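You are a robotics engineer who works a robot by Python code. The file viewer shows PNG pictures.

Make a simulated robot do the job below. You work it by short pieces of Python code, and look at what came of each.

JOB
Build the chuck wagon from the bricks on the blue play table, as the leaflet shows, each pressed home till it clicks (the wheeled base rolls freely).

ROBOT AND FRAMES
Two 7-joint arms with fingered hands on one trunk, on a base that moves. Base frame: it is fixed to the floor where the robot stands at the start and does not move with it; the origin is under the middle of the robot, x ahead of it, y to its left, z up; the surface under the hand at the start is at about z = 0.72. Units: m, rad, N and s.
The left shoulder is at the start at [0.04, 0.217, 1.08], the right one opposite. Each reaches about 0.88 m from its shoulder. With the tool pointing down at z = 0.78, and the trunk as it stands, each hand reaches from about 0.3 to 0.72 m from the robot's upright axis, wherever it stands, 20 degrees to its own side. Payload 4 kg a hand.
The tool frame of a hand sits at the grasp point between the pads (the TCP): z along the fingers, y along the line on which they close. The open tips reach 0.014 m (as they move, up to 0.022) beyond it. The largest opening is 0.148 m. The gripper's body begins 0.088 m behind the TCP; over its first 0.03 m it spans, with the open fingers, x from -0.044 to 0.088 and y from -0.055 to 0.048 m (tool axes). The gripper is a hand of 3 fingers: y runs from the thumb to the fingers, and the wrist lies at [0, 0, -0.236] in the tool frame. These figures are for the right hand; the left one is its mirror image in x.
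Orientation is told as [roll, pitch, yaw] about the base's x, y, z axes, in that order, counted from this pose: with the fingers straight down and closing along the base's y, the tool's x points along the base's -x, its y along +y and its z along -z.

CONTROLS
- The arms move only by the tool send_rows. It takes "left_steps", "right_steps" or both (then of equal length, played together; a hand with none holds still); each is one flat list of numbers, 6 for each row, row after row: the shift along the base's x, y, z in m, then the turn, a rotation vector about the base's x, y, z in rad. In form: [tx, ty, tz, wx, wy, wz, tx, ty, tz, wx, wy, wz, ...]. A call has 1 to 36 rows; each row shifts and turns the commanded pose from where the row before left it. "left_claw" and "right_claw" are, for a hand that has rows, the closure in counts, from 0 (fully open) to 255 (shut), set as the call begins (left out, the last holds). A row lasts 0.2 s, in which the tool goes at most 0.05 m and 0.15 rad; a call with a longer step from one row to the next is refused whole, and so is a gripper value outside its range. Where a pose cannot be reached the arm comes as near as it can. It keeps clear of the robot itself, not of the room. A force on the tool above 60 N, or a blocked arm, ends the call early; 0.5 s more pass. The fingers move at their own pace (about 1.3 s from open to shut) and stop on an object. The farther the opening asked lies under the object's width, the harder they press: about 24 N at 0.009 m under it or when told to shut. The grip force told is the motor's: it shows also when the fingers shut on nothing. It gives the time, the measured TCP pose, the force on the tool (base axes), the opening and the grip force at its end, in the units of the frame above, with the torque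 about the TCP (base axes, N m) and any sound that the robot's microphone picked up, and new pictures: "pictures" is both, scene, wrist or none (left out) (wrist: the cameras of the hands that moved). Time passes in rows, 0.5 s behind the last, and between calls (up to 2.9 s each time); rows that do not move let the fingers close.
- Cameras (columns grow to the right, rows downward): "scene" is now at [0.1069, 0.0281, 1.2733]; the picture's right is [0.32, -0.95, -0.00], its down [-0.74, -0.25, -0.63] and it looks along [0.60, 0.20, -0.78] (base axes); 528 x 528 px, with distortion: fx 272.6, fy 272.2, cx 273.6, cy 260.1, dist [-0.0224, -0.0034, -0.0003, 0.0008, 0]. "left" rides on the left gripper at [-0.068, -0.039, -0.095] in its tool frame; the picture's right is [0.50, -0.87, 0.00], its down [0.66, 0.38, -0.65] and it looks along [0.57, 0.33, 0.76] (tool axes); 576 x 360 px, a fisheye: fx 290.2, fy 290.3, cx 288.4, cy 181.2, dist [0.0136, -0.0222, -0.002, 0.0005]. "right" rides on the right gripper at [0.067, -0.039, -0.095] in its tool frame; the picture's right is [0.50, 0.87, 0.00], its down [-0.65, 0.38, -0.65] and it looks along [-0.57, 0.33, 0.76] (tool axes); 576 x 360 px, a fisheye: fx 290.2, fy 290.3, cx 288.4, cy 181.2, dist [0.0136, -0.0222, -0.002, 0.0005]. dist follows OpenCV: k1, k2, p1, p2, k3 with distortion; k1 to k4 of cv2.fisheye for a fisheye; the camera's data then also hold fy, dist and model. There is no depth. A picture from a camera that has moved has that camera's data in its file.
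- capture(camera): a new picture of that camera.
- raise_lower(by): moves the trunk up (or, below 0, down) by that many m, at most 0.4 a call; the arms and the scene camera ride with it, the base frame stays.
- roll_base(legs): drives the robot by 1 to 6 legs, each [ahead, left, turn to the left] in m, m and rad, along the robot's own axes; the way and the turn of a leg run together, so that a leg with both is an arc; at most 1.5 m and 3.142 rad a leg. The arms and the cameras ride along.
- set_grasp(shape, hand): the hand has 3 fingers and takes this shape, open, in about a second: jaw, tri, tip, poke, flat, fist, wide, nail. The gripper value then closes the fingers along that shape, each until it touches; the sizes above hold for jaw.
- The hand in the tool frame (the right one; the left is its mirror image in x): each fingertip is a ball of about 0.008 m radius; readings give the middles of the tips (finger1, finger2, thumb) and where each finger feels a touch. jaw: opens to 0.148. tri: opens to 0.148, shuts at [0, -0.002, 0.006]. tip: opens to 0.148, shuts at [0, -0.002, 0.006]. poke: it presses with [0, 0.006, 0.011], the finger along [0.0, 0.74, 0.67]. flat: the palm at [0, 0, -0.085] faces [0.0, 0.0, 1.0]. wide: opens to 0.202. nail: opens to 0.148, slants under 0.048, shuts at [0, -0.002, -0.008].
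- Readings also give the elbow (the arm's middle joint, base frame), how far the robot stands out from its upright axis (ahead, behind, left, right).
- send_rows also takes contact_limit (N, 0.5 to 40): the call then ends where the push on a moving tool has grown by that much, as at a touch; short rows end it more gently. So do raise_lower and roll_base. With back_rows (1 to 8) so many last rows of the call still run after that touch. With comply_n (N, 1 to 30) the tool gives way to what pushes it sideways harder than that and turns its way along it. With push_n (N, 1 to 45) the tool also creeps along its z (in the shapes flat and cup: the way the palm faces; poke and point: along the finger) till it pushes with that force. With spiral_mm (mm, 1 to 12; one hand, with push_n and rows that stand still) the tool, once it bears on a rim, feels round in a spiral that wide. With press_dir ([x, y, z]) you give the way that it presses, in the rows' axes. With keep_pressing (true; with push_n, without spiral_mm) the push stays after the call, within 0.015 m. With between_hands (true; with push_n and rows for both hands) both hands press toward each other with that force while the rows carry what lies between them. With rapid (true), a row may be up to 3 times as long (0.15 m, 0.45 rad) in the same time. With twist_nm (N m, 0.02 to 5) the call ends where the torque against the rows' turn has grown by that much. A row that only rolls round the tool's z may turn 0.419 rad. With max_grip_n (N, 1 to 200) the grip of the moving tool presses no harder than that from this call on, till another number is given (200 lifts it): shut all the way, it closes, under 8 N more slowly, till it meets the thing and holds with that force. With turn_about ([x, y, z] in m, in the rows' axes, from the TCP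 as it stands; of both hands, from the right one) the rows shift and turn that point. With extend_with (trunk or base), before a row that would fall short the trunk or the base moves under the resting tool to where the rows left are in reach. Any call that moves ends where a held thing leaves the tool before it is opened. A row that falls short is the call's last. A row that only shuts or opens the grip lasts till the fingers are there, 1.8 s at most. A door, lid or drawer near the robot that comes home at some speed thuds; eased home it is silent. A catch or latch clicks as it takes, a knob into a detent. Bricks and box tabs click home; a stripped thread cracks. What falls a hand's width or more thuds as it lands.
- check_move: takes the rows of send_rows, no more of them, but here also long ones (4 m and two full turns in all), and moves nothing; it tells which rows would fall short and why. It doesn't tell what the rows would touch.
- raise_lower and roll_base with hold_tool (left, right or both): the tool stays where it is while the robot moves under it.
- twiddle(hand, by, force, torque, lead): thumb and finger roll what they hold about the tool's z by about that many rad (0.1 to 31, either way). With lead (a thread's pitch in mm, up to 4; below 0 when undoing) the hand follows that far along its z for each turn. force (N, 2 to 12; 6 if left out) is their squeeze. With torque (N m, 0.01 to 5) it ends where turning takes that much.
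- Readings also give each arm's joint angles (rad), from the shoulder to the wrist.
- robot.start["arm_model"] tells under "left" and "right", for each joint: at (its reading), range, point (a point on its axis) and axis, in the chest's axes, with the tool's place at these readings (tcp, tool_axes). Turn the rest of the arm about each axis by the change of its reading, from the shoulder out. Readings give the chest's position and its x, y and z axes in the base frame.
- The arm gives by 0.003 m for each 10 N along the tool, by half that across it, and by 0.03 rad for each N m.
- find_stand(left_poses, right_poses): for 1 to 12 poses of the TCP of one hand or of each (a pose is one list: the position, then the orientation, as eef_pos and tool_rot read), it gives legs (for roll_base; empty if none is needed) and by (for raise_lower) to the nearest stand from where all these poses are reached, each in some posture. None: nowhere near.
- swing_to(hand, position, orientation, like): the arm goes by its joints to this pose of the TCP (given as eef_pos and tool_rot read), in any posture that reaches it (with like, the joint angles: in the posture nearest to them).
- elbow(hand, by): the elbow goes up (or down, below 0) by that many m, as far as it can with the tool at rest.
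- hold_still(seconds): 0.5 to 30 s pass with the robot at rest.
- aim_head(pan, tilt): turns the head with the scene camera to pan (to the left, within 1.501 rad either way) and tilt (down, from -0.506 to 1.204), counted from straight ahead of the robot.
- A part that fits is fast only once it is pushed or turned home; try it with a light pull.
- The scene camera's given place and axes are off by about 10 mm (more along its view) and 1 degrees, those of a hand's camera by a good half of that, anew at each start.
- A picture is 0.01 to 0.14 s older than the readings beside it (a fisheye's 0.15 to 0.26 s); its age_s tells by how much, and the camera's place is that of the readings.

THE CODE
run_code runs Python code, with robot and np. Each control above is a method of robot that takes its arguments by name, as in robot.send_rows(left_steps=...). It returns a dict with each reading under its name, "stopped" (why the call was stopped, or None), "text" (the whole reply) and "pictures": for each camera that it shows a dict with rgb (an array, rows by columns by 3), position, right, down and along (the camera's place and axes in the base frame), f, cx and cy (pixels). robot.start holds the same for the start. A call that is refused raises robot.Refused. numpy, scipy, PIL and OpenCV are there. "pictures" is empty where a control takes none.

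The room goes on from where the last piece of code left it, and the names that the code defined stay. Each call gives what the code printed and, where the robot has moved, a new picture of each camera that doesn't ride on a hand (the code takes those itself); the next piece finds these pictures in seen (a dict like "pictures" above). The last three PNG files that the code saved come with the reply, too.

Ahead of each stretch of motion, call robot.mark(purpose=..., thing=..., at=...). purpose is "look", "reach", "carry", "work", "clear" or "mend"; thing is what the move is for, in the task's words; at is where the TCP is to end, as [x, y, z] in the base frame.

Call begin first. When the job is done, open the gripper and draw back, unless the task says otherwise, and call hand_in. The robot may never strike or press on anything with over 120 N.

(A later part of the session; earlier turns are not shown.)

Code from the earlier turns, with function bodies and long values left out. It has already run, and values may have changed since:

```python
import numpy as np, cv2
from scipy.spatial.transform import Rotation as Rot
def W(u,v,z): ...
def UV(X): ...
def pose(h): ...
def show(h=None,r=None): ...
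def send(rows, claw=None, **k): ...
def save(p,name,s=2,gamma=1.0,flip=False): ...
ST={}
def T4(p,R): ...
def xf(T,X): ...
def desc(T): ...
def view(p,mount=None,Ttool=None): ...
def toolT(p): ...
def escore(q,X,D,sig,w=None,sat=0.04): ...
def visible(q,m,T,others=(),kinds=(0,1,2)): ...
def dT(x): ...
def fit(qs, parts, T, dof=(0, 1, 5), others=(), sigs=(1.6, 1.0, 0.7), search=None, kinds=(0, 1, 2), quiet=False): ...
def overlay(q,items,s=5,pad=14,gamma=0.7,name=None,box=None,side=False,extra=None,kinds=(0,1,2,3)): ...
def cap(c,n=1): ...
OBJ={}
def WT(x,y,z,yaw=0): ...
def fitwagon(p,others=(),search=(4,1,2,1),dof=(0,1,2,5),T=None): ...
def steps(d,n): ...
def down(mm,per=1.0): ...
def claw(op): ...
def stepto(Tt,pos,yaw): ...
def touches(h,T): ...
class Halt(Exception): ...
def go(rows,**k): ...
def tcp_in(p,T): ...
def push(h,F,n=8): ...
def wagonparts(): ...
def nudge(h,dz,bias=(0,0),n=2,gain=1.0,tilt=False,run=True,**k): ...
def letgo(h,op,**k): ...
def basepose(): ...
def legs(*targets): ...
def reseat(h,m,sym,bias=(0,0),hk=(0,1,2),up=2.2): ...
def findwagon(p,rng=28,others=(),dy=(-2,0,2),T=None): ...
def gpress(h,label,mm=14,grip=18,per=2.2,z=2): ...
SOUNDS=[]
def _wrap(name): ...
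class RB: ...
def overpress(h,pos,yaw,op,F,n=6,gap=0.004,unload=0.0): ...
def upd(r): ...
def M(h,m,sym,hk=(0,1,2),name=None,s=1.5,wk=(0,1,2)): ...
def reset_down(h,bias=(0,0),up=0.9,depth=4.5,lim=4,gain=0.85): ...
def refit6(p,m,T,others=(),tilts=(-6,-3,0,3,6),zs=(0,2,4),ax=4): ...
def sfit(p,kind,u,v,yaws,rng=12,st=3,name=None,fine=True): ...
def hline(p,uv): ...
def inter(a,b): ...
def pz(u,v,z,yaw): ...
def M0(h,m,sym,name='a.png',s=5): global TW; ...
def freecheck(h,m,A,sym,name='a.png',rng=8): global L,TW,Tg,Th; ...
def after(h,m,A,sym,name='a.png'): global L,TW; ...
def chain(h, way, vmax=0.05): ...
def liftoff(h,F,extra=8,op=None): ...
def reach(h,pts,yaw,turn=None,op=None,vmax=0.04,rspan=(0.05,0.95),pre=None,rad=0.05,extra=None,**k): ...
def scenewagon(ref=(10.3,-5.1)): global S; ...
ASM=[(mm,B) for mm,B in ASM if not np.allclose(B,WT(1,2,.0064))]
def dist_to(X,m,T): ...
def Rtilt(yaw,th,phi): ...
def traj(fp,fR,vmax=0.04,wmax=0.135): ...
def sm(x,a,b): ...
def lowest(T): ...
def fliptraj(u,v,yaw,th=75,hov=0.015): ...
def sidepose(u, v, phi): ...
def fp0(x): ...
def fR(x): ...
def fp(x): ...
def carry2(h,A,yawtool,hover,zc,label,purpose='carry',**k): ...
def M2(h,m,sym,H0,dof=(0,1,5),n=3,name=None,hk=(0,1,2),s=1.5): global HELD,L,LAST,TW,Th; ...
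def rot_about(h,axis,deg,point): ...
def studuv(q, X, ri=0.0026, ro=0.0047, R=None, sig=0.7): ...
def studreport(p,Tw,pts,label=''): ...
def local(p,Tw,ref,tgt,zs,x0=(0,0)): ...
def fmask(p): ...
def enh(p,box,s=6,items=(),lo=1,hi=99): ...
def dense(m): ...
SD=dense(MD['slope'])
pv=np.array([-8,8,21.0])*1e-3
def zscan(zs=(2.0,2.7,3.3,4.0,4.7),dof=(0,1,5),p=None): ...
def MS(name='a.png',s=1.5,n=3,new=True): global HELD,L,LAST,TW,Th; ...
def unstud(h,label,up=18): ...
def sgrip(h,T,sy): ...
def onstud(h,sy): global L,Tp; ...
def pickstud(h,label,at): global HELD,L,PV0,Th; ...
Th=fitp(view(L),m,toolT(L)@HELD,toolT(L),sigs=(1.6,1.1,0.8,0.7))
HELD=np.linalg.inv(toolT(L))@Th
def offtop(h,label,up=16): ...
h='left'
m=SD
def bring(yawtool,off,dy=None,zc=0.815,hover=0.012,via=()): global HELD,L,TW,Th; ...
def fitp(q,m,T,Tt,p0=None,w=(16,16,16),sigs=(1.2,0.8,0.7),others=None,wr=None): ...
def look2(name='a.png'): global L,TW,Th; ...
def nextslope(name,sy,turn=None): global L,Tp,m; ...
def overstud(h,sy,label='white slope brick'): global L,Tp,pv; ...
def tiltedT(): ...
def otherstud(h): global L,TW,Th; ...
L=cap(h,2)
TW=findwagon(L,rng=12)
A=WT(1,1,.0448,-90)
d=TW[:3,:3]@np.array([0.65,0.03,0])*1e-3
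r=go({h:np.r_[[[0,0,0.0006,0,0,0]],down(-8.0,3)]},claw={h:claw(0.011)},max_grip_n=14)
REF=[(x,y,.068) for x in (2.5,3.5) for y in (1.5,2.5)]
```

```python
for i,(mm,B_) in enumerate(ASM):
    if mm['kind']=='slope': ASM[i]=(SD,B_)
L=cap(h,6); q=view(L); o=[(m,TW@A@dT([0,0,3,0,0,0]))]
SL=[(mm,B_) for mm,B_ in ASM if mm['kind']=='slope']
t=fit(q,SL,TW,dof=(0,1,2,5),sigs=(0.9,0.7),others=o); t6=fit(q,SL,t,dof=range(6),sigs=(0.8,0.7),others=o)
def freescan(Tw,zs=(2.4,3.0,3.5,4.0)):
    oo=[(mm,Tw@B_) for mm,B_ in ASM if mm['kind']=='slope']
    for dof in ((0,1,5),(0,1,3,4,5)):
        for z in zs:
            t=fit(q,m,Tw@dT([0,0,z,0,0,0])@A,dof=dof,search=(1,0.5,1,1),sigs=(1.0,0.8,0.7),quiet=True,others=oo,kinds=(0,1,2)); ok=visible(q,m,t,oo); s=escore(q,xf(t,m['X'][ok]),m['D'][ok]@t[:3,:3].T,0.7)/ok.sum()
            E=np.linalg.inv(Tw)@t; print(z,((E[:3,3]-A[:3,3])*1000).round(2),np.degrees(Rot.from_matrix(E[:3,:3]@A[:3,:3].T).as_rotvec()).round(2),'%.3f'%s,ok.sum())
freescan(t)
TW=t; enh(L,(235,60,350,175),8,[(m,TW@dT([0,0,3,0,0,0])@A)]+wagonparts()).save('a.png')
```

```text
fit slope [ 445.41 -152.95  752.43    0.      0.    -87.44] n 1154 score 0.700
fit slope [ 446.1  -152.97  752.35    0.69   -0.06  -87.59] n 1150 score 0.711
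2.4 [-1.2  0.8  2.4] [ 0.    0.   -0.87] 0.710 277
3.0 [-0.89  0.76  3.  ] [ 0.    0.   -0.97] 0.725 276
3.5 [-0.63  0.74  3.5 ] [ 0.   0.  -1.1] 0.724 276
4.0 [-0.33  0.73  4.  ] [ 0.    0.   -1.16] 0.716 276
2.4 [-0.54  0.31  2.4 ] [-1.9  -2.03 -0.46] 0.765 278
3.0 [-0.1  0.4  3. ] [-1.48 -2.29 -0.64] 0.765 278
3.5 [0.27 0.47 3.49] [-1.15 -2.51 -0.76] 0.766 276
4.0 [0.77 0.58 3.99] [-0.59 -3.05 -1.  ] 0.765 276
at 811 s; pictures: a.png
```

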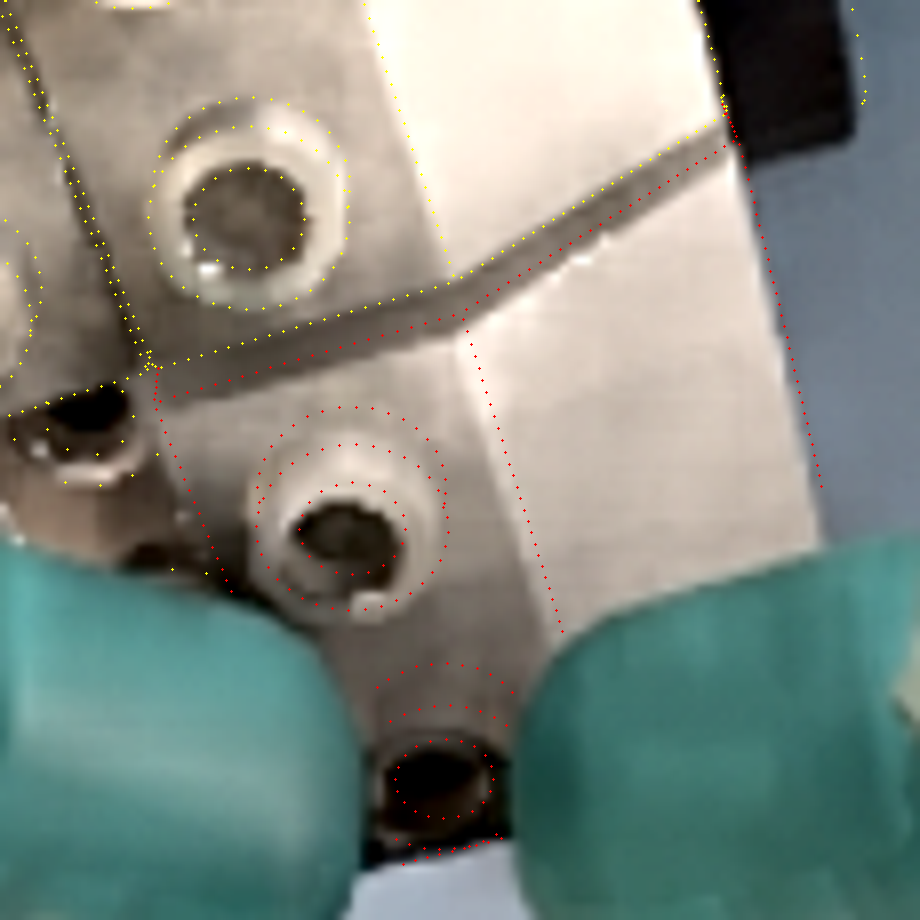

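```python
def midstud(h,x=-4.6,fwd=1.2):
    global L,TW
    sg=np.sign(pv[1]); spot=np.array([x,-sg*fwd,29.5]); Tt=toolT(L)
    d=stepto(Tt,xf(TW@A,spot*1e-3),sgrip(h,TW@A,pv[1])+15*sg); d[2]=max(d[2],0); print('step',(d[:3]*1000).round(1),np.degrees(d[3:]).round(1))
    r=go({h:steps(d,3)},claw={h:255},max_grip_n=14); show(h,r)
    L=cap(h,3); TW=fitwagon(L,others=[(m,TW@A@dT([0,0,3,0,0,0]))],search=(2,1,1,1)); t=tcp_in(L,TW@A); print('tcp',t.round(2))
    print((xf(np.linalg.inv(TW@A)@toolT(L),np.array(ST[h+'_fingertips']))*1000).round(1))
    enh(L,(200,0,380,170),5,[(m,TW@A@dT([0,0,3,0,0,0]))]+wagonparts()).save('b.png'); return t-spot
e=midstud(h); print(e)
```

```text
step [ -1.2 -11.1   0. ] [  0.6  -1.8 -13.4]
left uvz [ 0.4311 -0.107   0.8278] rpy [ -0.06  -0.17 -87.14] F [0.9, -0.4, 0.4] T [0.0, -0.04, -0.01] open 0.0 grip 14.0 j [1.773, 0.023, -1.819, 1.944, -1.909, 1.508, -1.703]
    tips [[-0.0061, 0.0033, -0.0084], [0.0059, 0.0033, -0.0085], [0.0002, -0.0061, -0.0084]] {}
t 811.6 stopped None
fit base [ 444.18 -154.27  750.56    0.      0.    -88.95] n 1787 score 0.650
tcp [-4.56  1.09 32.2 ]
[[-8.1  7.1 40.6]
 [-7.7 -4.9 40.7]
 [ 1.5  1.1 40.6]]
[ 0.0352 -0.1087  2.6965]
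at 812 s; pictures: scene, b.png
```

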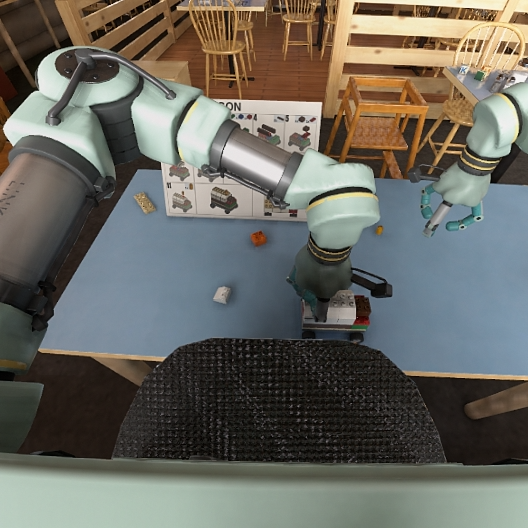

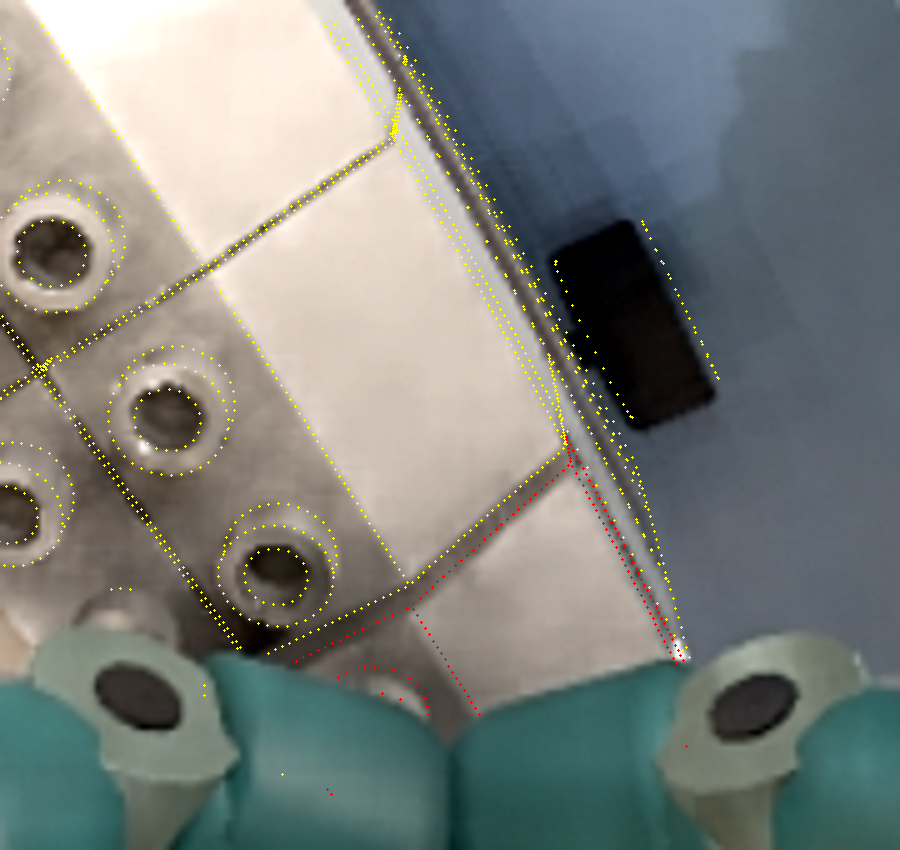

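```python
def look3():
    global L,TW,Th
    L=cap(h,3); q=view(L); o=[(m,TW@A@dT([0,0,1.5,0,0,0]))]; TW=fitwagon(L,others=o,search=(4,1,1,1)); t6=fit(q,ASM,TW,dof=range(6),sigs=(0.9,0.7),others=o)
    print('tcp',tcp_in(L,TW@A).round(2)); touches(h,np.linalg.inv(toolT(L))@TW@A)
    enh(L,(200,0,380,170),5,[(m,TW@A)]+wagonparts()).save('a.png')
r=push(h,22,7); look3()
```

```text
## heard click
left uvz [ 0.4311 -0.1077  0.8198] rpy [  0.34  -0.17 -87.19] F [-1.1, -0.3, 21.6] T [0.15, -0.03, -0.04] open 0.0 grip 13.4 j [1.756, 0.014, -1.838, 1.939, -1.93, 1.494, -1.689]
    tips [[-0.0059, 0.0036, -0.0085], [0.0049, 0.003, -0.0085], [0.0002, -0.0061, -0.0084]] {'left_touch': [None, [0.0033, 0.0016, -0.0033], None], 'heard': 'click'}
t 813.3 stopped None
HEARD click
fit base [ 446.43 -153.46  751.52    0.      0.    -87.82] n 1712 score 0.636
fit base [ 446.48 -154.39  751.96    0.32   -1.01  -88.15] n 1711 score 0.658
tcp [-3.27  2.48 22.96]
   tip [-6.9  8.3 31.5] touch None
   tip [-6.2 -2.5 31.5] touch [-4.8 -0.8 26.3]
   tip [ 2.9  2.3 31.3] touch None
at 813 s; pictures: scene, a.png
```

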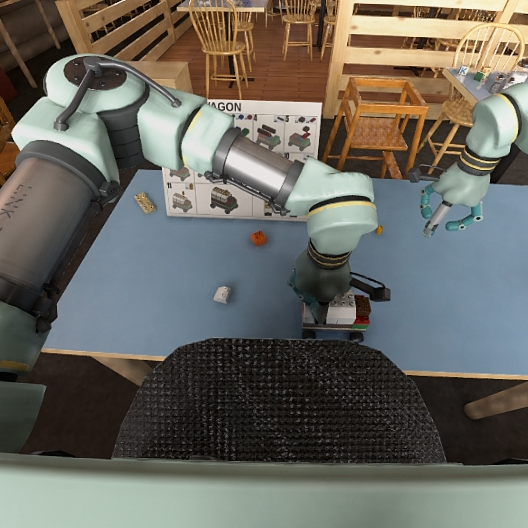

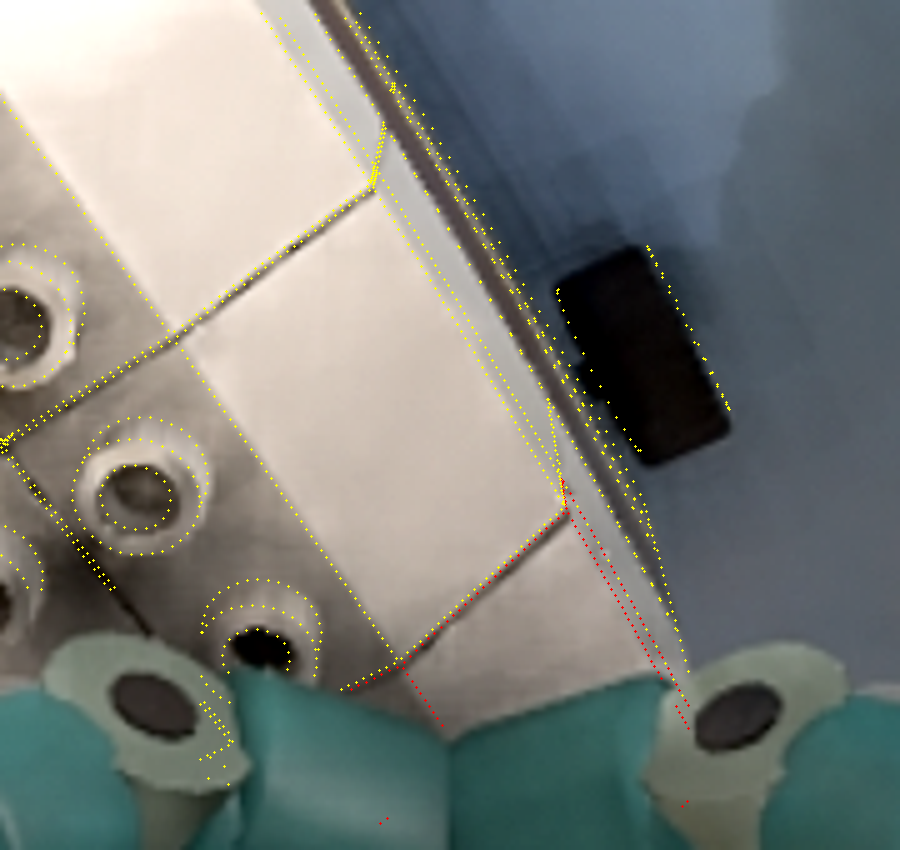

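```python
ASM.append((SD,A))
offtop(h,'white slope brick',16)
L=cap(h,2); TW=findwagon(L,rng=12); print(SOUNDS[-2:]); overlay(view(L),wagonparts(),s=2,name='b.png')
nextslope('s3',8)
```

```text
left uvz [ 0.4309 -0.1064  0.8197] rpy [ -0.06   0.06 -87.25] F [-0.7, 0.1, 1.6] T [0.0, 0.01, -0.02] open 0.0 grip 13.8 j [1.759, 0.017, -1.836, 1.943, -1.923, 1.496, -1.693]
    tips [[-0.0059, 0.0036, -0.0085], [0.0058, 0.0042, -0.0085], [0.0002, -0.0061, -0.0084]] {}
t 814.4 stopped None
left uvz [ 0.4325 -0.1066  0.8341] rpy [ -0.11  -0.11 -87.31] F [0.7, -0.4, -0.5] T [-0.02, -0.02, -0.02] open 0.0 grip 14.0 j [1.787, 0.023, -1.813, 1.944, -1.895, 1.511, -1.709]
    tips [[-0.0059, 0.0036, -0.0085], [0.0056, 0.0042, -0.0078], [0.0002, -0.0061, -0.0084]] {}
t 815.9 stopped None
fit base [ 447.06 -151.04  752.33    0.      0.    -87.9 ] n 2061 score 0.647
[(790.8, 'click'), (813.3, 'click')]
turn 120 rows 19
{'left': 'every row is in reach'}
left uvz [0.484  0.0832 0.7965] rpy [-0.11 -0.06 32.67] F [-0.7, 0.2, -0.3] T [0.03, -0.01, 0.01] open 0.0235 grip 0.1 j [1.602, 0.574, -1.77, 2.091, -2.15, 1.674, -0.038]
    tips [[-0.0168, 0.01, -0.0084], [0.0168, 0.0099, -0.008], [-0.0002, -0.0196, -0.0081]] {}
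t 820.1 stopped None
340 s3 [492.09  91.82 717.96   0.     0.    78.18] (np.float64(0.85), 480)
at 820 s; pictures: scene, b.png, a.png
```

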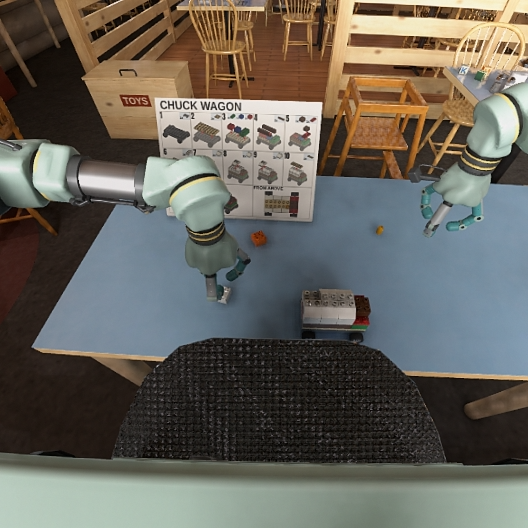

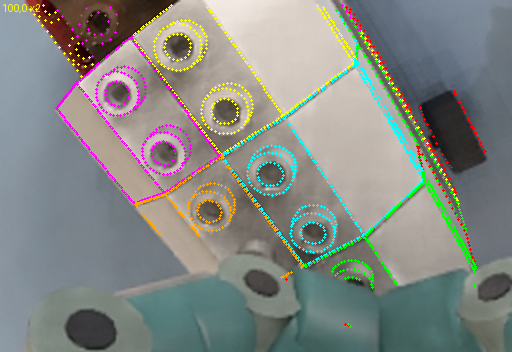

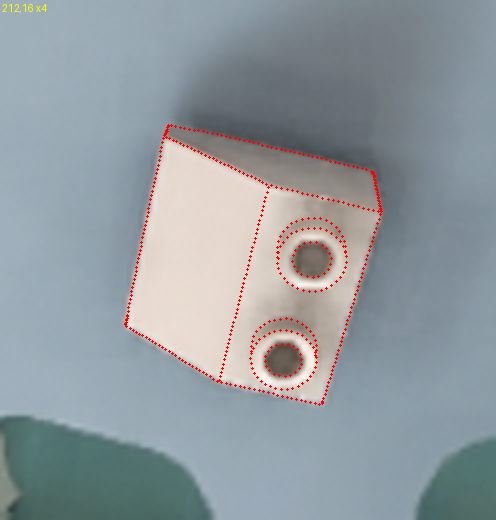

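```python
A=WT(1,3,.0448,90)
if overstud(h,8) and onstud(h,8): pickstud(h,'white slope brick',xf(TW@A,pv))
```

```text
left uvz [0.4814 0.0871 0.7457] rpy [ 0.06  0.06 33.13] F [0.0, 0.3, 1.1] T [-0.02, -0.03, -0.01] open 0.0087 grip 0.1 j [1.504, 0.569, -1.819, 2.053, -2.236, 1.609, -0.012]
    tips [[-0.0103, 0.0066, -0.0093], [0.0098, 0.006, -0.0078], [-0.0001, -0.0126, -0.0083]] {}
t 821.6 stopped None
fit slope [491.63  91.58 718.65   0.     0.    78.09] n 353 score 0.735
tcp [-7.03  8.06 26.33]
STOPPED stopped in row 11 (left hand): the force on the tool changed by as much as was asked; the commanded pose now lies on the row's line, as far along as the tool got
left uvz [0.4828 0.085  0.7382] rpy [ 0.06  0.06 33.13] F [0.4, -0.7, 1.6] T [-0.01, -0.02, 0.02] open 0.0093 grip 0.1 j [1.492, 0.564, -1.824, 2.042, -2.246, 1.599, -0.01]
    tips [[-0.011, 0.006, -0.0079], [0.0113, 0.0059, -0.0086], [-0.0001, -0.0126, -0.0083]] {'left_touch': [None, [0.0073, 0.0026, -0.0002], [-0.0023, -0.011, -0.0011]]}
t 824.5 stopped stopped in row 11 (left hand): the force on the tool changed by as much as was asked; the commanded pose now lies on the row's line, as far along as the tool got
fit slope [492.18  90.58 718.9    0.     0.    78.61] n 257 score 0.750
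tcp [-7.75  7.44 18.89]
   tip [ 4.2  3.8 26.8] touch None
   tip [-11.5  19.6  27.5] touch [-11.   14.5  19.1]
   tip [-16.7  -1.5  27.2] touch [-14.   -1.9  20. ]
left uvz [0.4825 0.0841 0.7411] rpy [ 0.06  0.06 33.13] F [0.1, 0.5, 3.6] T [0.02, 0.03, 0.01] open 0.0054 grip 4.5 j [1.494, 0.564, -1.822, 2.042, -2.244, 1.6, -0.01]
    tips [[-0.0087, 0.0052, -0.0084], [0.0084, 0.0045, -0.0086], [0.0002, -0.0097, -0.0086]] {'left_touch': [[-0.0032, 0.0029, -0.0032], [0.0038, 0.0028, -0.0027], [-0.0006, -0.0049, -0.0026]]}
t 825.3 stopped None
fit slope [491.79  90.01 719.99   0.     0.    78.38] n 247 score 0.724
pivot on the table [ 0.57  0.05 -1.  ]
   tip [ 2.2  5.  28.4] touch [-3.3  7.3 23.2]
   tip [-10.4  16.7  28.6] touch [-8.3 12.2 22.7]
   tip [-14.7   0.9  28.6] touch [-10.7   3.7  22.6]
left uvz [0.4837 0.0865 0.755 ] rpy [ 0.06  0.06 33.13] F [0.1, 0.1, -0.6] T [-0.01, -0.02, 0.0] open 0.004 grip 12.9 j [1.524, 0.567, -1.808, 2.058, -2.22, 1.623, -0.016]
    tips [[-0.0088, 0.0054, -0.008], [0.0084, 0.0045, -0.0086], [-0.0002, -0.01, -0.0083]] {'left_touch': [[-0.0032, 0.0035, -0.0006], [0.0038, 0.0029, -0.0016], [0.0001, -0.0052, -0.0017]]}
t 826.6 stopped None
fit slope [491.36  91.43 732.75   1.68  -2.24  79.06] n 271 score 0.757
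pivot [1.03 0.27 0.65]
   tip [ 2.9  4.7 29.3] touch [-2.7  7.2 22.1]
   tip [-9.7 16.5 30.1] touch [-7.9 11.9 23.1]
   tip [-14.2   0.2  30.4] touch [-11.2   3.6  23.6]
at 827 s; pictures: scene, a.png, b.png
```

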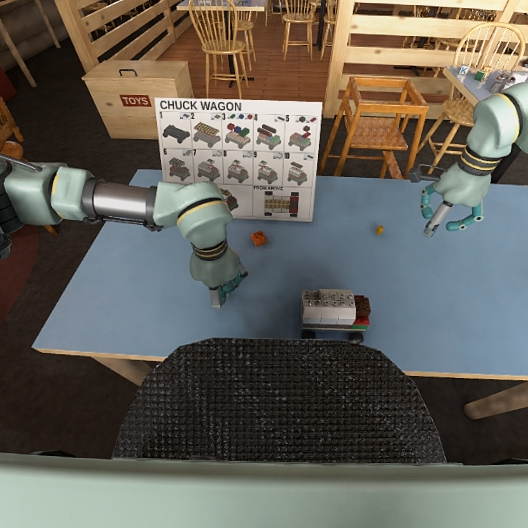

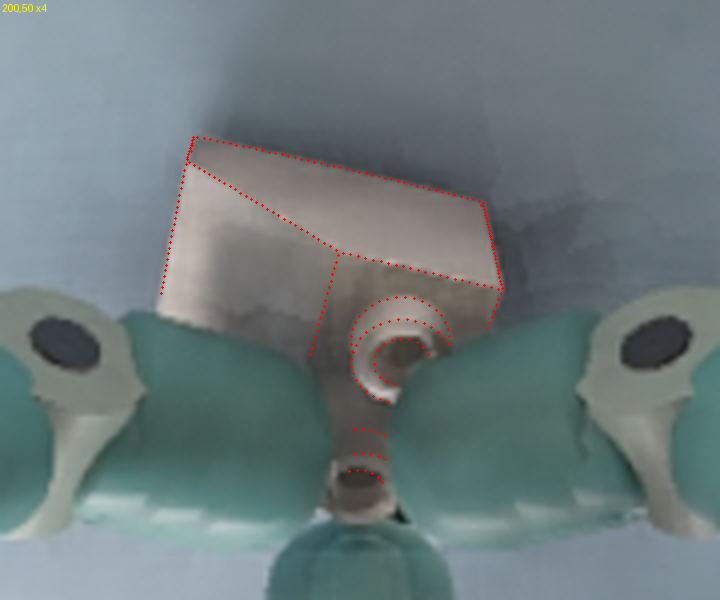

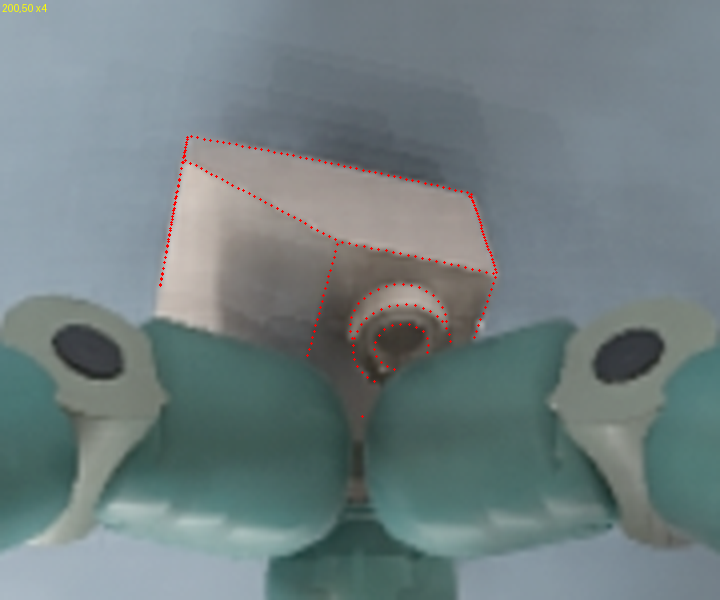

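```python
PV0=np.array([0.65,0.1,-0.05]); WR=1.0
Th=fitp(view(L),m,Th,toolT(L),others=[]); HELD=np.linalg.inv(toolT(L))@Th; print(desc(Th),xf(HELD,pv)*1000)
WR=2.0
bring(-43,(-6,5),zc=0.822,via=[W(0.466,-0.01,0.843)])
```

```text
slope score 0.755 n 271
[491.61  91.38 733.37   1.87  -2.08  79.13] [ 0.7566  0.0773 -0.0273]
tool yaw 33.10055392681018 -> -43.97091408463062 13 rows; tilt [-2.4  1.5  0. ]
{'left': 'every row is in reach'}
left uvz [ 0.456  -0.0901  0.8281] rpy [ -2.58   0.11 -43.99] F [0.8, 1.3, -0.5] T [0.02, 0.01, 0.01] open 0.0036 grip 14.9 j [1.721, 0.106, -1.778, 1.894, -1.922, 1.557, -1.094]
    tips [[-0.0088, 0.0054, -0.008], [0.0084, 0.0045, -0.0086], [-0.0002, -0.01, -0.0083]] {'left_touch': [[-0.0045, 0.0027, -0.0011], [0.0033, 0.0029, -0.0008], [0.0001, -0.0045, -0.0018]]}
t 829.8 stopped None
slope score 0.641 n 271
fit base [ 445.61 -152.85  751.44    0.      0.    -88.01] n 1497 score 0.764
slope score 0.641 n 271
fit base [ 445.61 -152.85  751.44    0.      0.    -88.01] n 1497 score 0.764
OFF mm [-5.95  5.33 10.89] deg [-0.28 -0.75 -0.02] | pivot [ 0.62  0.13 -0.07]
at 830 s; pictures: scene, a.png
```

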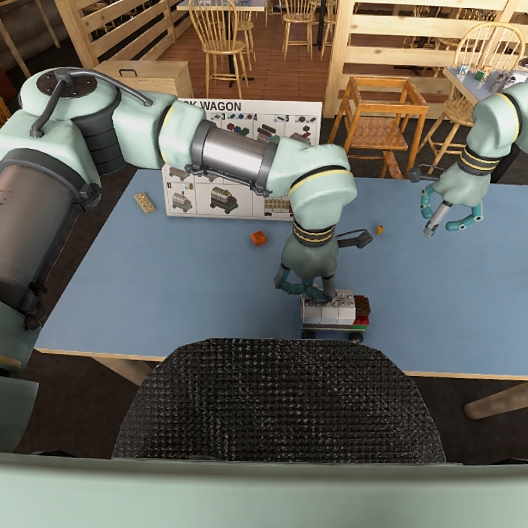

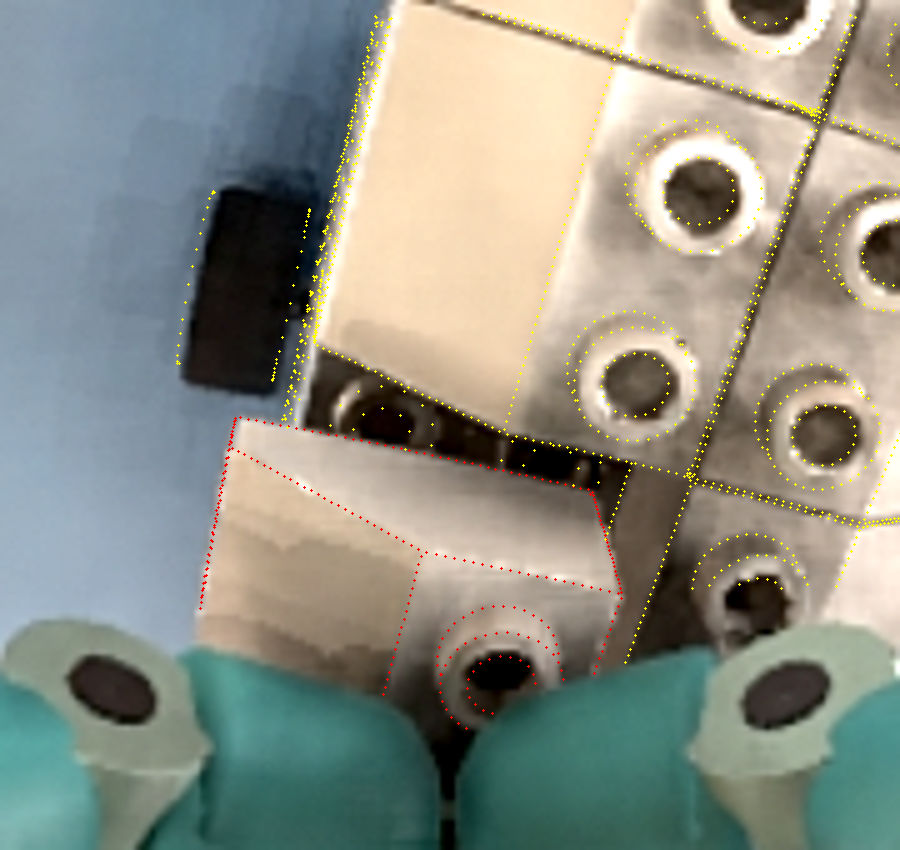

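```python
WR=5.0
nudge(h,0.0066,bias=(-0.5,0.7),n=4); MS()
```

```text
slope score 0.573 n 242
fit base [ 446.09 -152.59  751.62    0.      0.    -87.91] n 1502 score 0.853
OFF mm [-2.13  1.65  8.08] deg [-0.19 -0.58 -0.82] | pivot [ 0.47  0.11 -0.  ]
at 831 s; pictures: scene, a.png
```

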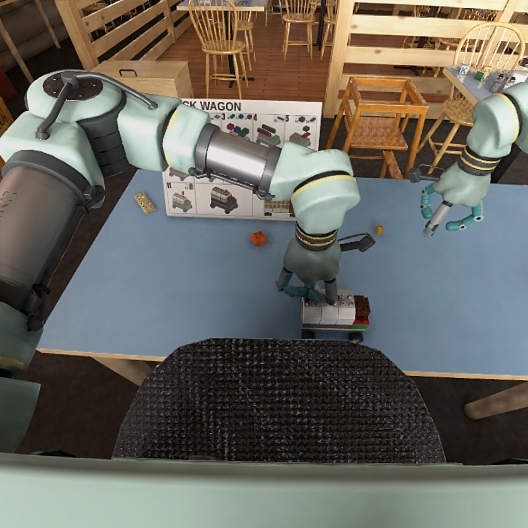

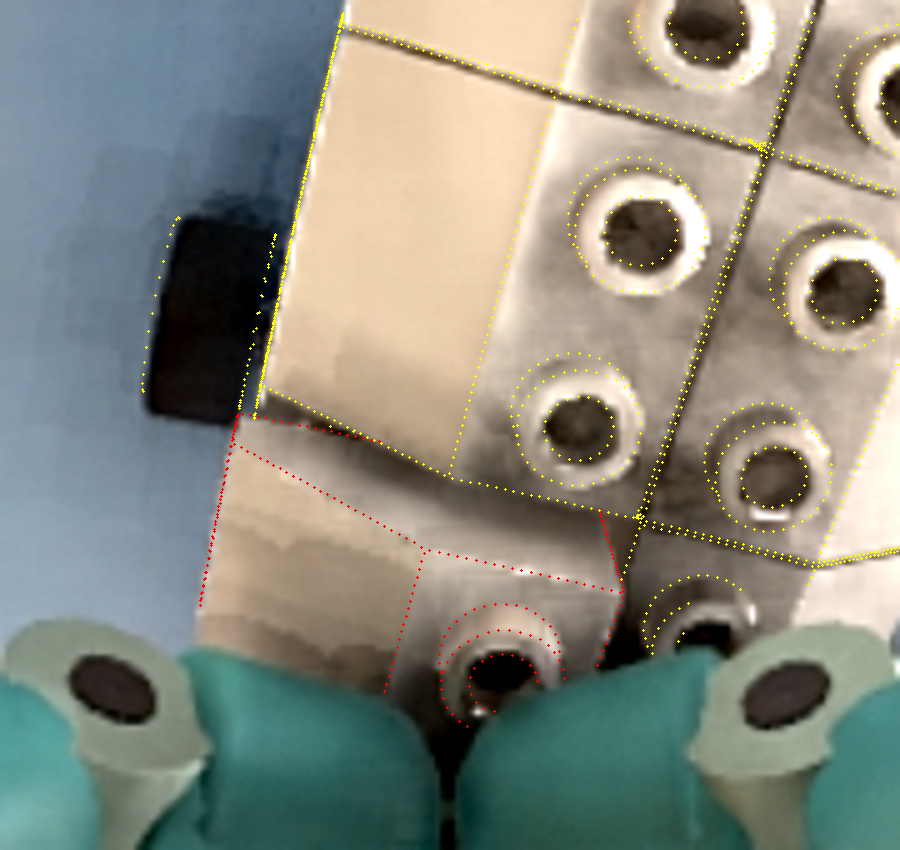

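```python
nudge(h,0.0060,bias=(-0.1,0.1),n=2); MS()
```

```text
slope score 0.642 n 209
fit base [ 446.14 -152.98  751.15    0.      0.    -87.52] n 1383 score 0.807
OFF mm [-0.08  0.16  6.15] deg [-0.06 -0.54 -0.23] | pivot [0.44 0.02 0.01]
at 832 s; pictures: scene, a.png
```

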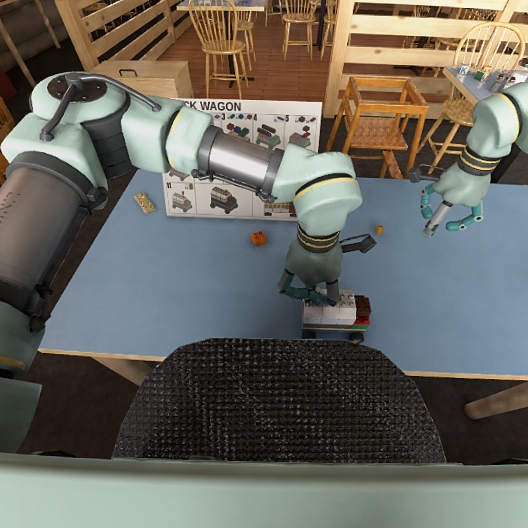

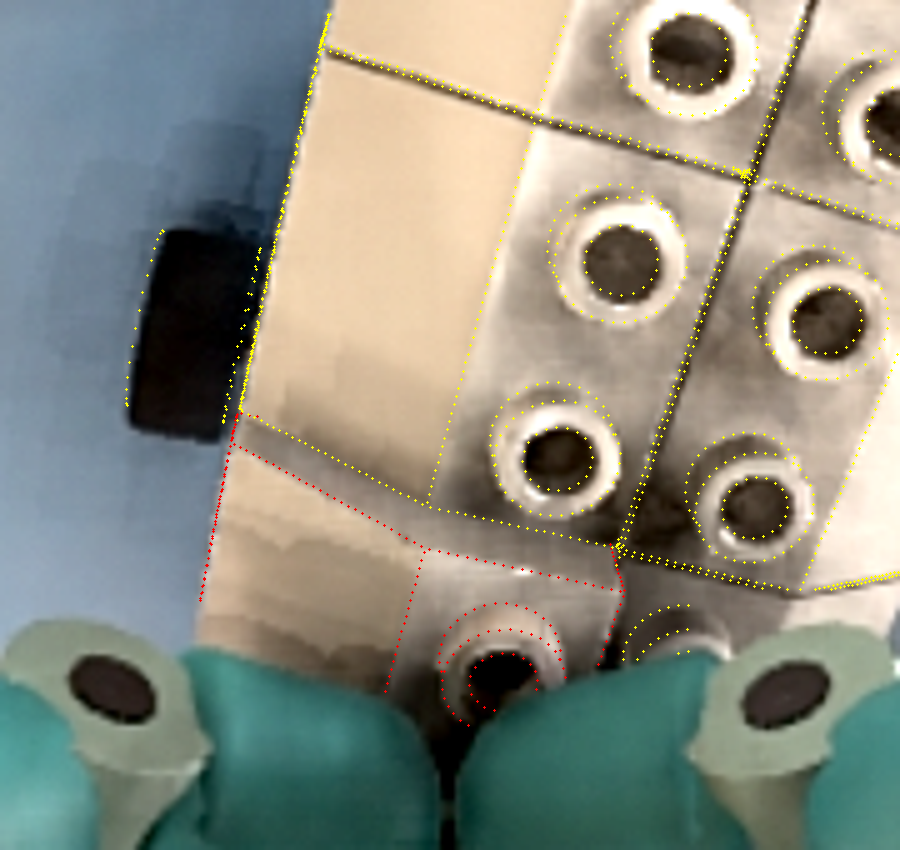

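```python
r=send({h:down(7,0.7)},contact_limit=3.0); show(h,r); MS(); touches(h,HELD); print(tcp_in(L,TW@A).round(2))
```

```text
STOPPED stopped in row 8 (left hand): the force on the tool changed by as much as was asked; the commanded pose now lies on the row's line, as far along as the tool got
left uvz [ 0.4515 -0.0964  0.82  ] rpy [ -2.58   0.17 -43.25] F [-1.1, 0.4, 0.6] T [-0.01, -0.01, 0.01] open 0.0036 grip 13.9 j [1.702, 0.086, -1.785, 1.895, -1.941, 1.548, -1.051]
    tips [[-0.0088, 0.0054, -0.008], [0.0084, 0.0045, -0.0086], [-0.0002, -0.01, -0.0083]] {'left_touch': [[-0.0047, 0.0031, -0.0011], [0.0044, 0.0031, -0.0012], [0.0, -0.0054, -0.0008]]}
t 833.6 stopped stopped in row 8 (left hand): the force on the tool changed by as much as was asked; the commanded pose now lies on the row's line, as far along as the tool got
slope score 0.635 n 194
fit base [ 445.51 -154.05  751.82    0.      0.    -87.93] n 1336 score 0.839
OFF mm [-0.34  0.    2.54] deg [ 0.48 -1.13  0.01] | pivot [ 0.5   0.07 -0.14]
   tip [ 2.7  5.2 28.4] touch [-2.2  6.5 21.7]
   tip [-10.1  16.8  29.5] touch [-8.6 12.9 22. ]
   tip [-14.3   0.5  29.5] touch [-11.5   3.8  21.9]
[-7.88  8.35 23.18]
at 834 s; pictures: scene, a.png
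```

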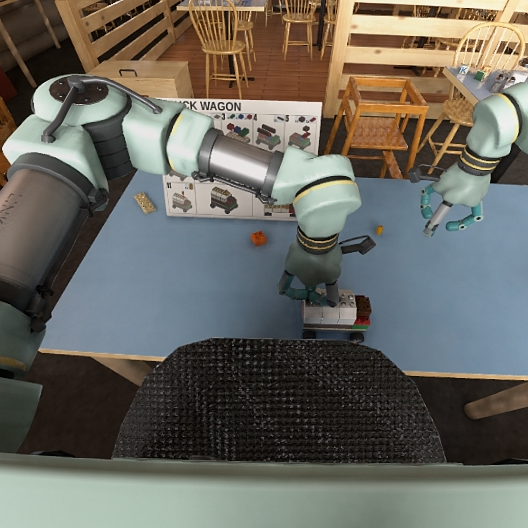

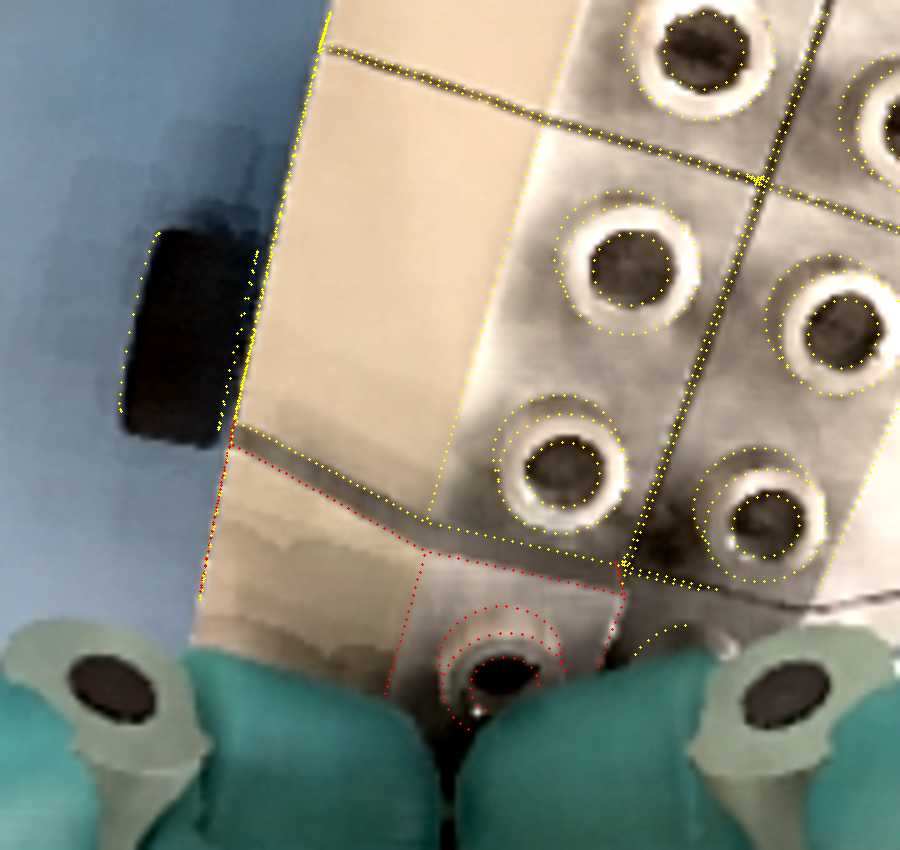

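```python
robot.mark(purpose='work',thing='white slope brick',at=xf(TW@A,[-0.004,0,0.022]).tolist())
r=go({h:np.r_[[[0,0,0.0006,0,0,0]],down(-7.0,3)]},claw={h:claw(0.010)},max_grip_n=14); show(h,r)
look2()
E=np.linalg.inv(TW@A)@Th
if np.abs(E[:2,3]).max()<0.0015 and not any(t is not None for t in (ST.get(h+'_touch') or [])):
    e=midstud(h); print(e)
    if np.abs(e[:2]).max()<1.3: r=push(h,26,8); look3()
```

```text
left uvz [ 0.4514 -0.0963  0.827 ] rpy [ -2.69   0.11 -43.13] F [0.5, 0.4, -0.3] T [0.02, 0.0, 0.0] open 0.0097 grip 0.0 j [1.714, 0.087, -1.775, 1.895, -1.927, 1.557, -1.056]
    tips [[-0.0115, 0.0066, -0.0081], [0.0106, 0.0062, -0.0084], [-0.0005, -0.0133, -0.0077]] {}
t 835.2 stopped None
fit base [ 445.58 -153.42  752.54    0.      0.    -88.27] n 1595 score 0.832
off [ 0.43 -0.25  3.09] [-0.2  -2.85  0.34] score 0.73 tcp over seat [-8.2  7.9 29. ]
step [ 6.  -7.7  0.5] [ 2.5 -1.1 14.9]
left uvz [ 0.456  -0.1043  0.8311] rpy [  0.    -0.11 -28.29] F [0.2, 0.7, -0.1] T [0.03, 0.01, 0.0] open 0.0002 grip 14.1 j [1.719, 0.042, -1.768, 1.871, -1.969, 1.606, -0.789]
    tips [[-0.0058, 0.004, -0.0084], [0.0052, 0.0039, -0.0088], [0.0, -0.0062, -0.0085]] {}
t 836.4 stopped None
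fit base [ 446.57 -153.59  751.93    0.      0.    -87.54] n 1812 score 0.683
tcp [-4.48 -1.25 32.56]
[[ 2.5 -0.8 41. ]
 [-7.   4.8 41.3]
 [-7.7 -6.6 41.1]]
[ 0.117  -0.0465  3.0568]
   ## heard click
left uvz [ 0.4558 -0.1071  0.819 ] rpy [ -0.11  -0.29 -28.18] F [-1.6, -0.5, 25.4] T [0.0, 0.07, 0.01] open 0.0002 grip 13.7 j [1.696, 0.038, -1.784, 1.861, -1.986, 1.588, -0.782]
    tips [[-0.0063, 0.0038, -0.0093], [0.0056, 0.0049, -0.0104], [-0.0003, -0.0059, -0.0103]] {'left_touch': [None, [0.003, 0.0017, -0.0051], [-0.0009, -0.0021, -0.0053]], 'heard': 'click'}
t 838.2 stopped None
HEARD click
fit base [ 445.67 -154.11  751.44    0.      0.    -87.88] n 1693 score 0.718
fit base [ 445.69 -154.4   751.44   -0.02   -0.28  -87.84] n 1695 score 0.722
tcp [-4.29 -1.95 21.54]
   tip [ 3.  -1.8 30.9] touch None
   tip [-6.7  5.2 31.9] touch [-6.   1.1 26.6]
   tip [-7.  -7.1 31.9] touch [-4.6 -4.2 26.9]
at 838 s; pictures: scene, b.png, a.png
```

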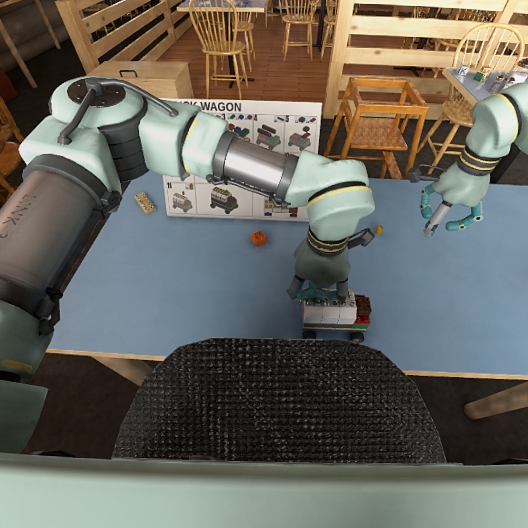

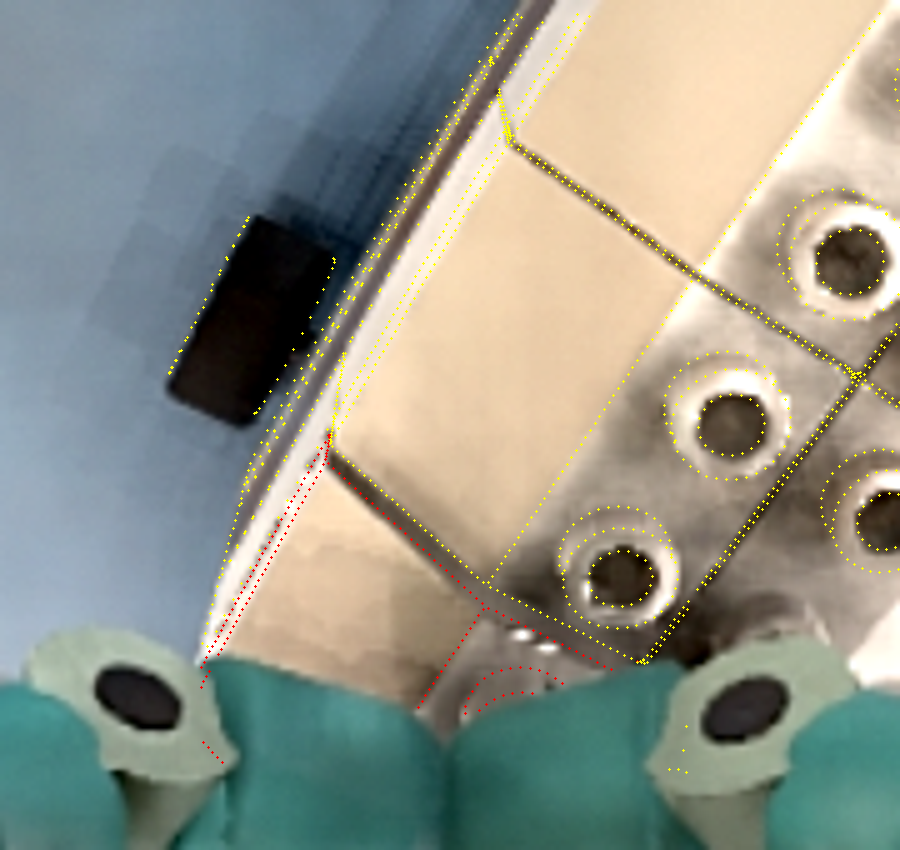

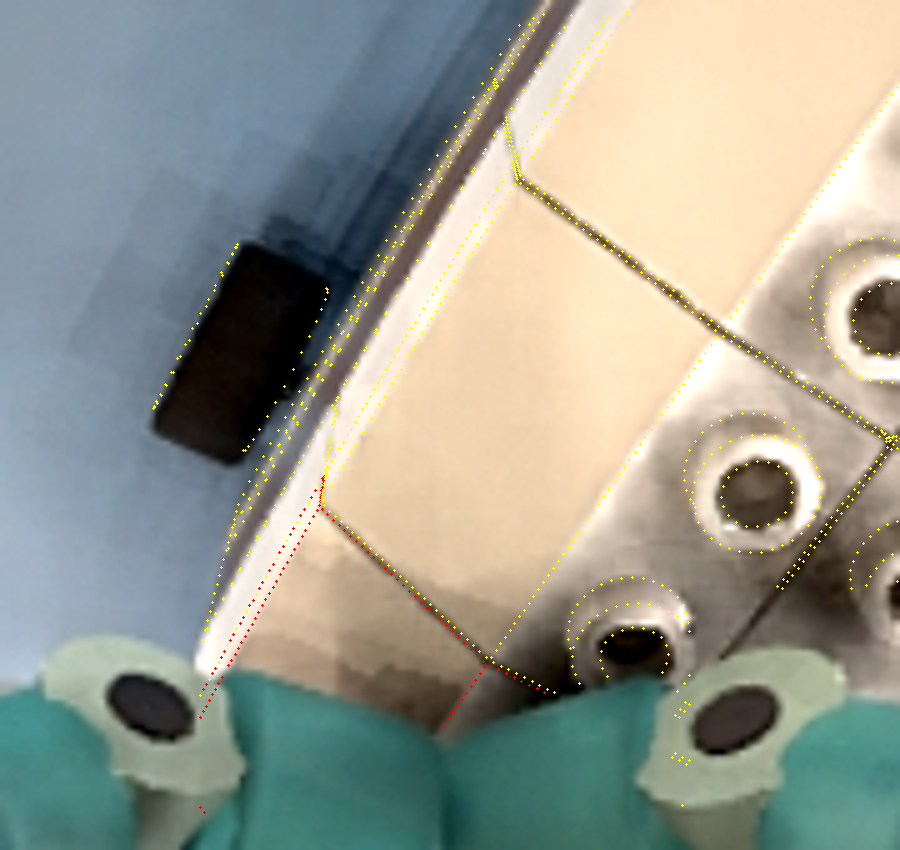

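```python
ASM.append((SD,A))
def offtop(h,label,up=16):
    robot.mark(purpose='clear',thing=label,at=(pose(h)[0]+[0,0,up*1e-3]).tolist())
    r=send({h:np.zeros((4,6))},push_n=2); show(h,r)
    r=send({h:np.r_[down(-6,2),down(-6,6),down(-(up-12),14)]}); show(h,r)
    if any(t is not None for t in (ST.get(h+'_touch') or [])) or r['stopped']: raise Halt('touch')
offtop(h,'white slope brick',48)
L=cap(h,2); TW=findwagon(L,rng=12); print(SOUNDS[-2:]); overlay(view(L),wagonparts(),s=2,name='b.png'); save(L,'c.png')
print(desc(OBJ['tan26'][1]))
robot.mark(purpose='reach',thing='tan 2x6 plate',at=W(0.8145,0.4055,0.723).tolist())
lg=legs((0.062,0.02,-21),(0.066,0.10,-42)); print(lg)
r=upd(robot.roll_base(legs=lg,hold_tool='left')); print(r['stopped'],basepose()); show('left',r); print(UV(pose('right')[0]))
```

```text
left uvz [ 0.4552 -0.1052  0.8194] rpy [  0.06   0.06 -28.12] F [-0.7, -0.8, 3.0] T [-0.01, -0.01, 0.02] open 0.0002 grip 14.2 j [1.702, 0.04, -1.784, 1.866, -1.981, 1.592, -0.78]
    tips [[-0.0063, 0.0038, -0.0093], [0.0047, 0.004, -0.0088], [-0.0003, -0.0068, -0.0089]] {}
t 839.3 stopped None
left uvz [ 0.4549 -0.1057  0.8667] rpy [  0.06   0.06 -28.24] F [-0.7, 0.5, 0.2] T [-0.03, 0.01, -0.01] open 0.0002 grip 13.8 j [1.791, 0.049, -1.721, 1.869, -1.899, 1.646, -0.822]
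    tips [[-0.0062, 0.0037, -0.0082], [0.0047, 0.004, -0.0088], [-0.0003, -0.0068, -0.0089]] {}
t 841.2 stopped None
fit base [ 446.21 -153.38  751.87    0.      0.    -88.05] n 2626 score 0.647
[(813.3, 'click'), (838.2, 'click')]
[794.17 386.91 718.42   0.     0.    42.02]
[[-0.026659405954666815, 0.07271748500527767, -0.4177010721276371], [-0.03860504773219215, 0.0706962547929532, -0.3665191429188092]]
None [  0.0671   0.1035 -41.7582]
left uvz [ 0.4551 -0.1054  0.8679] rpy [  0.34   0.23 -28.35] F [0.5, -0.5, -0.1] T [0.03, 0.02, 0.0] open 0.0002 grip 14.3 j [1.792, 0.536, -1.77, 2.03, -1.955, 1.7, -0.387]
    tips [[-0.0062, 0.0037, -0.0082], [0.0047, 0.004, -0.0088], [-0.0003, -0.0068, -0.0089]] {}
t 848.4 stopped None
[ 0.2349 -0.5176  0.849 ]
at 848 s; pictures: scene, b.png, c.png
```

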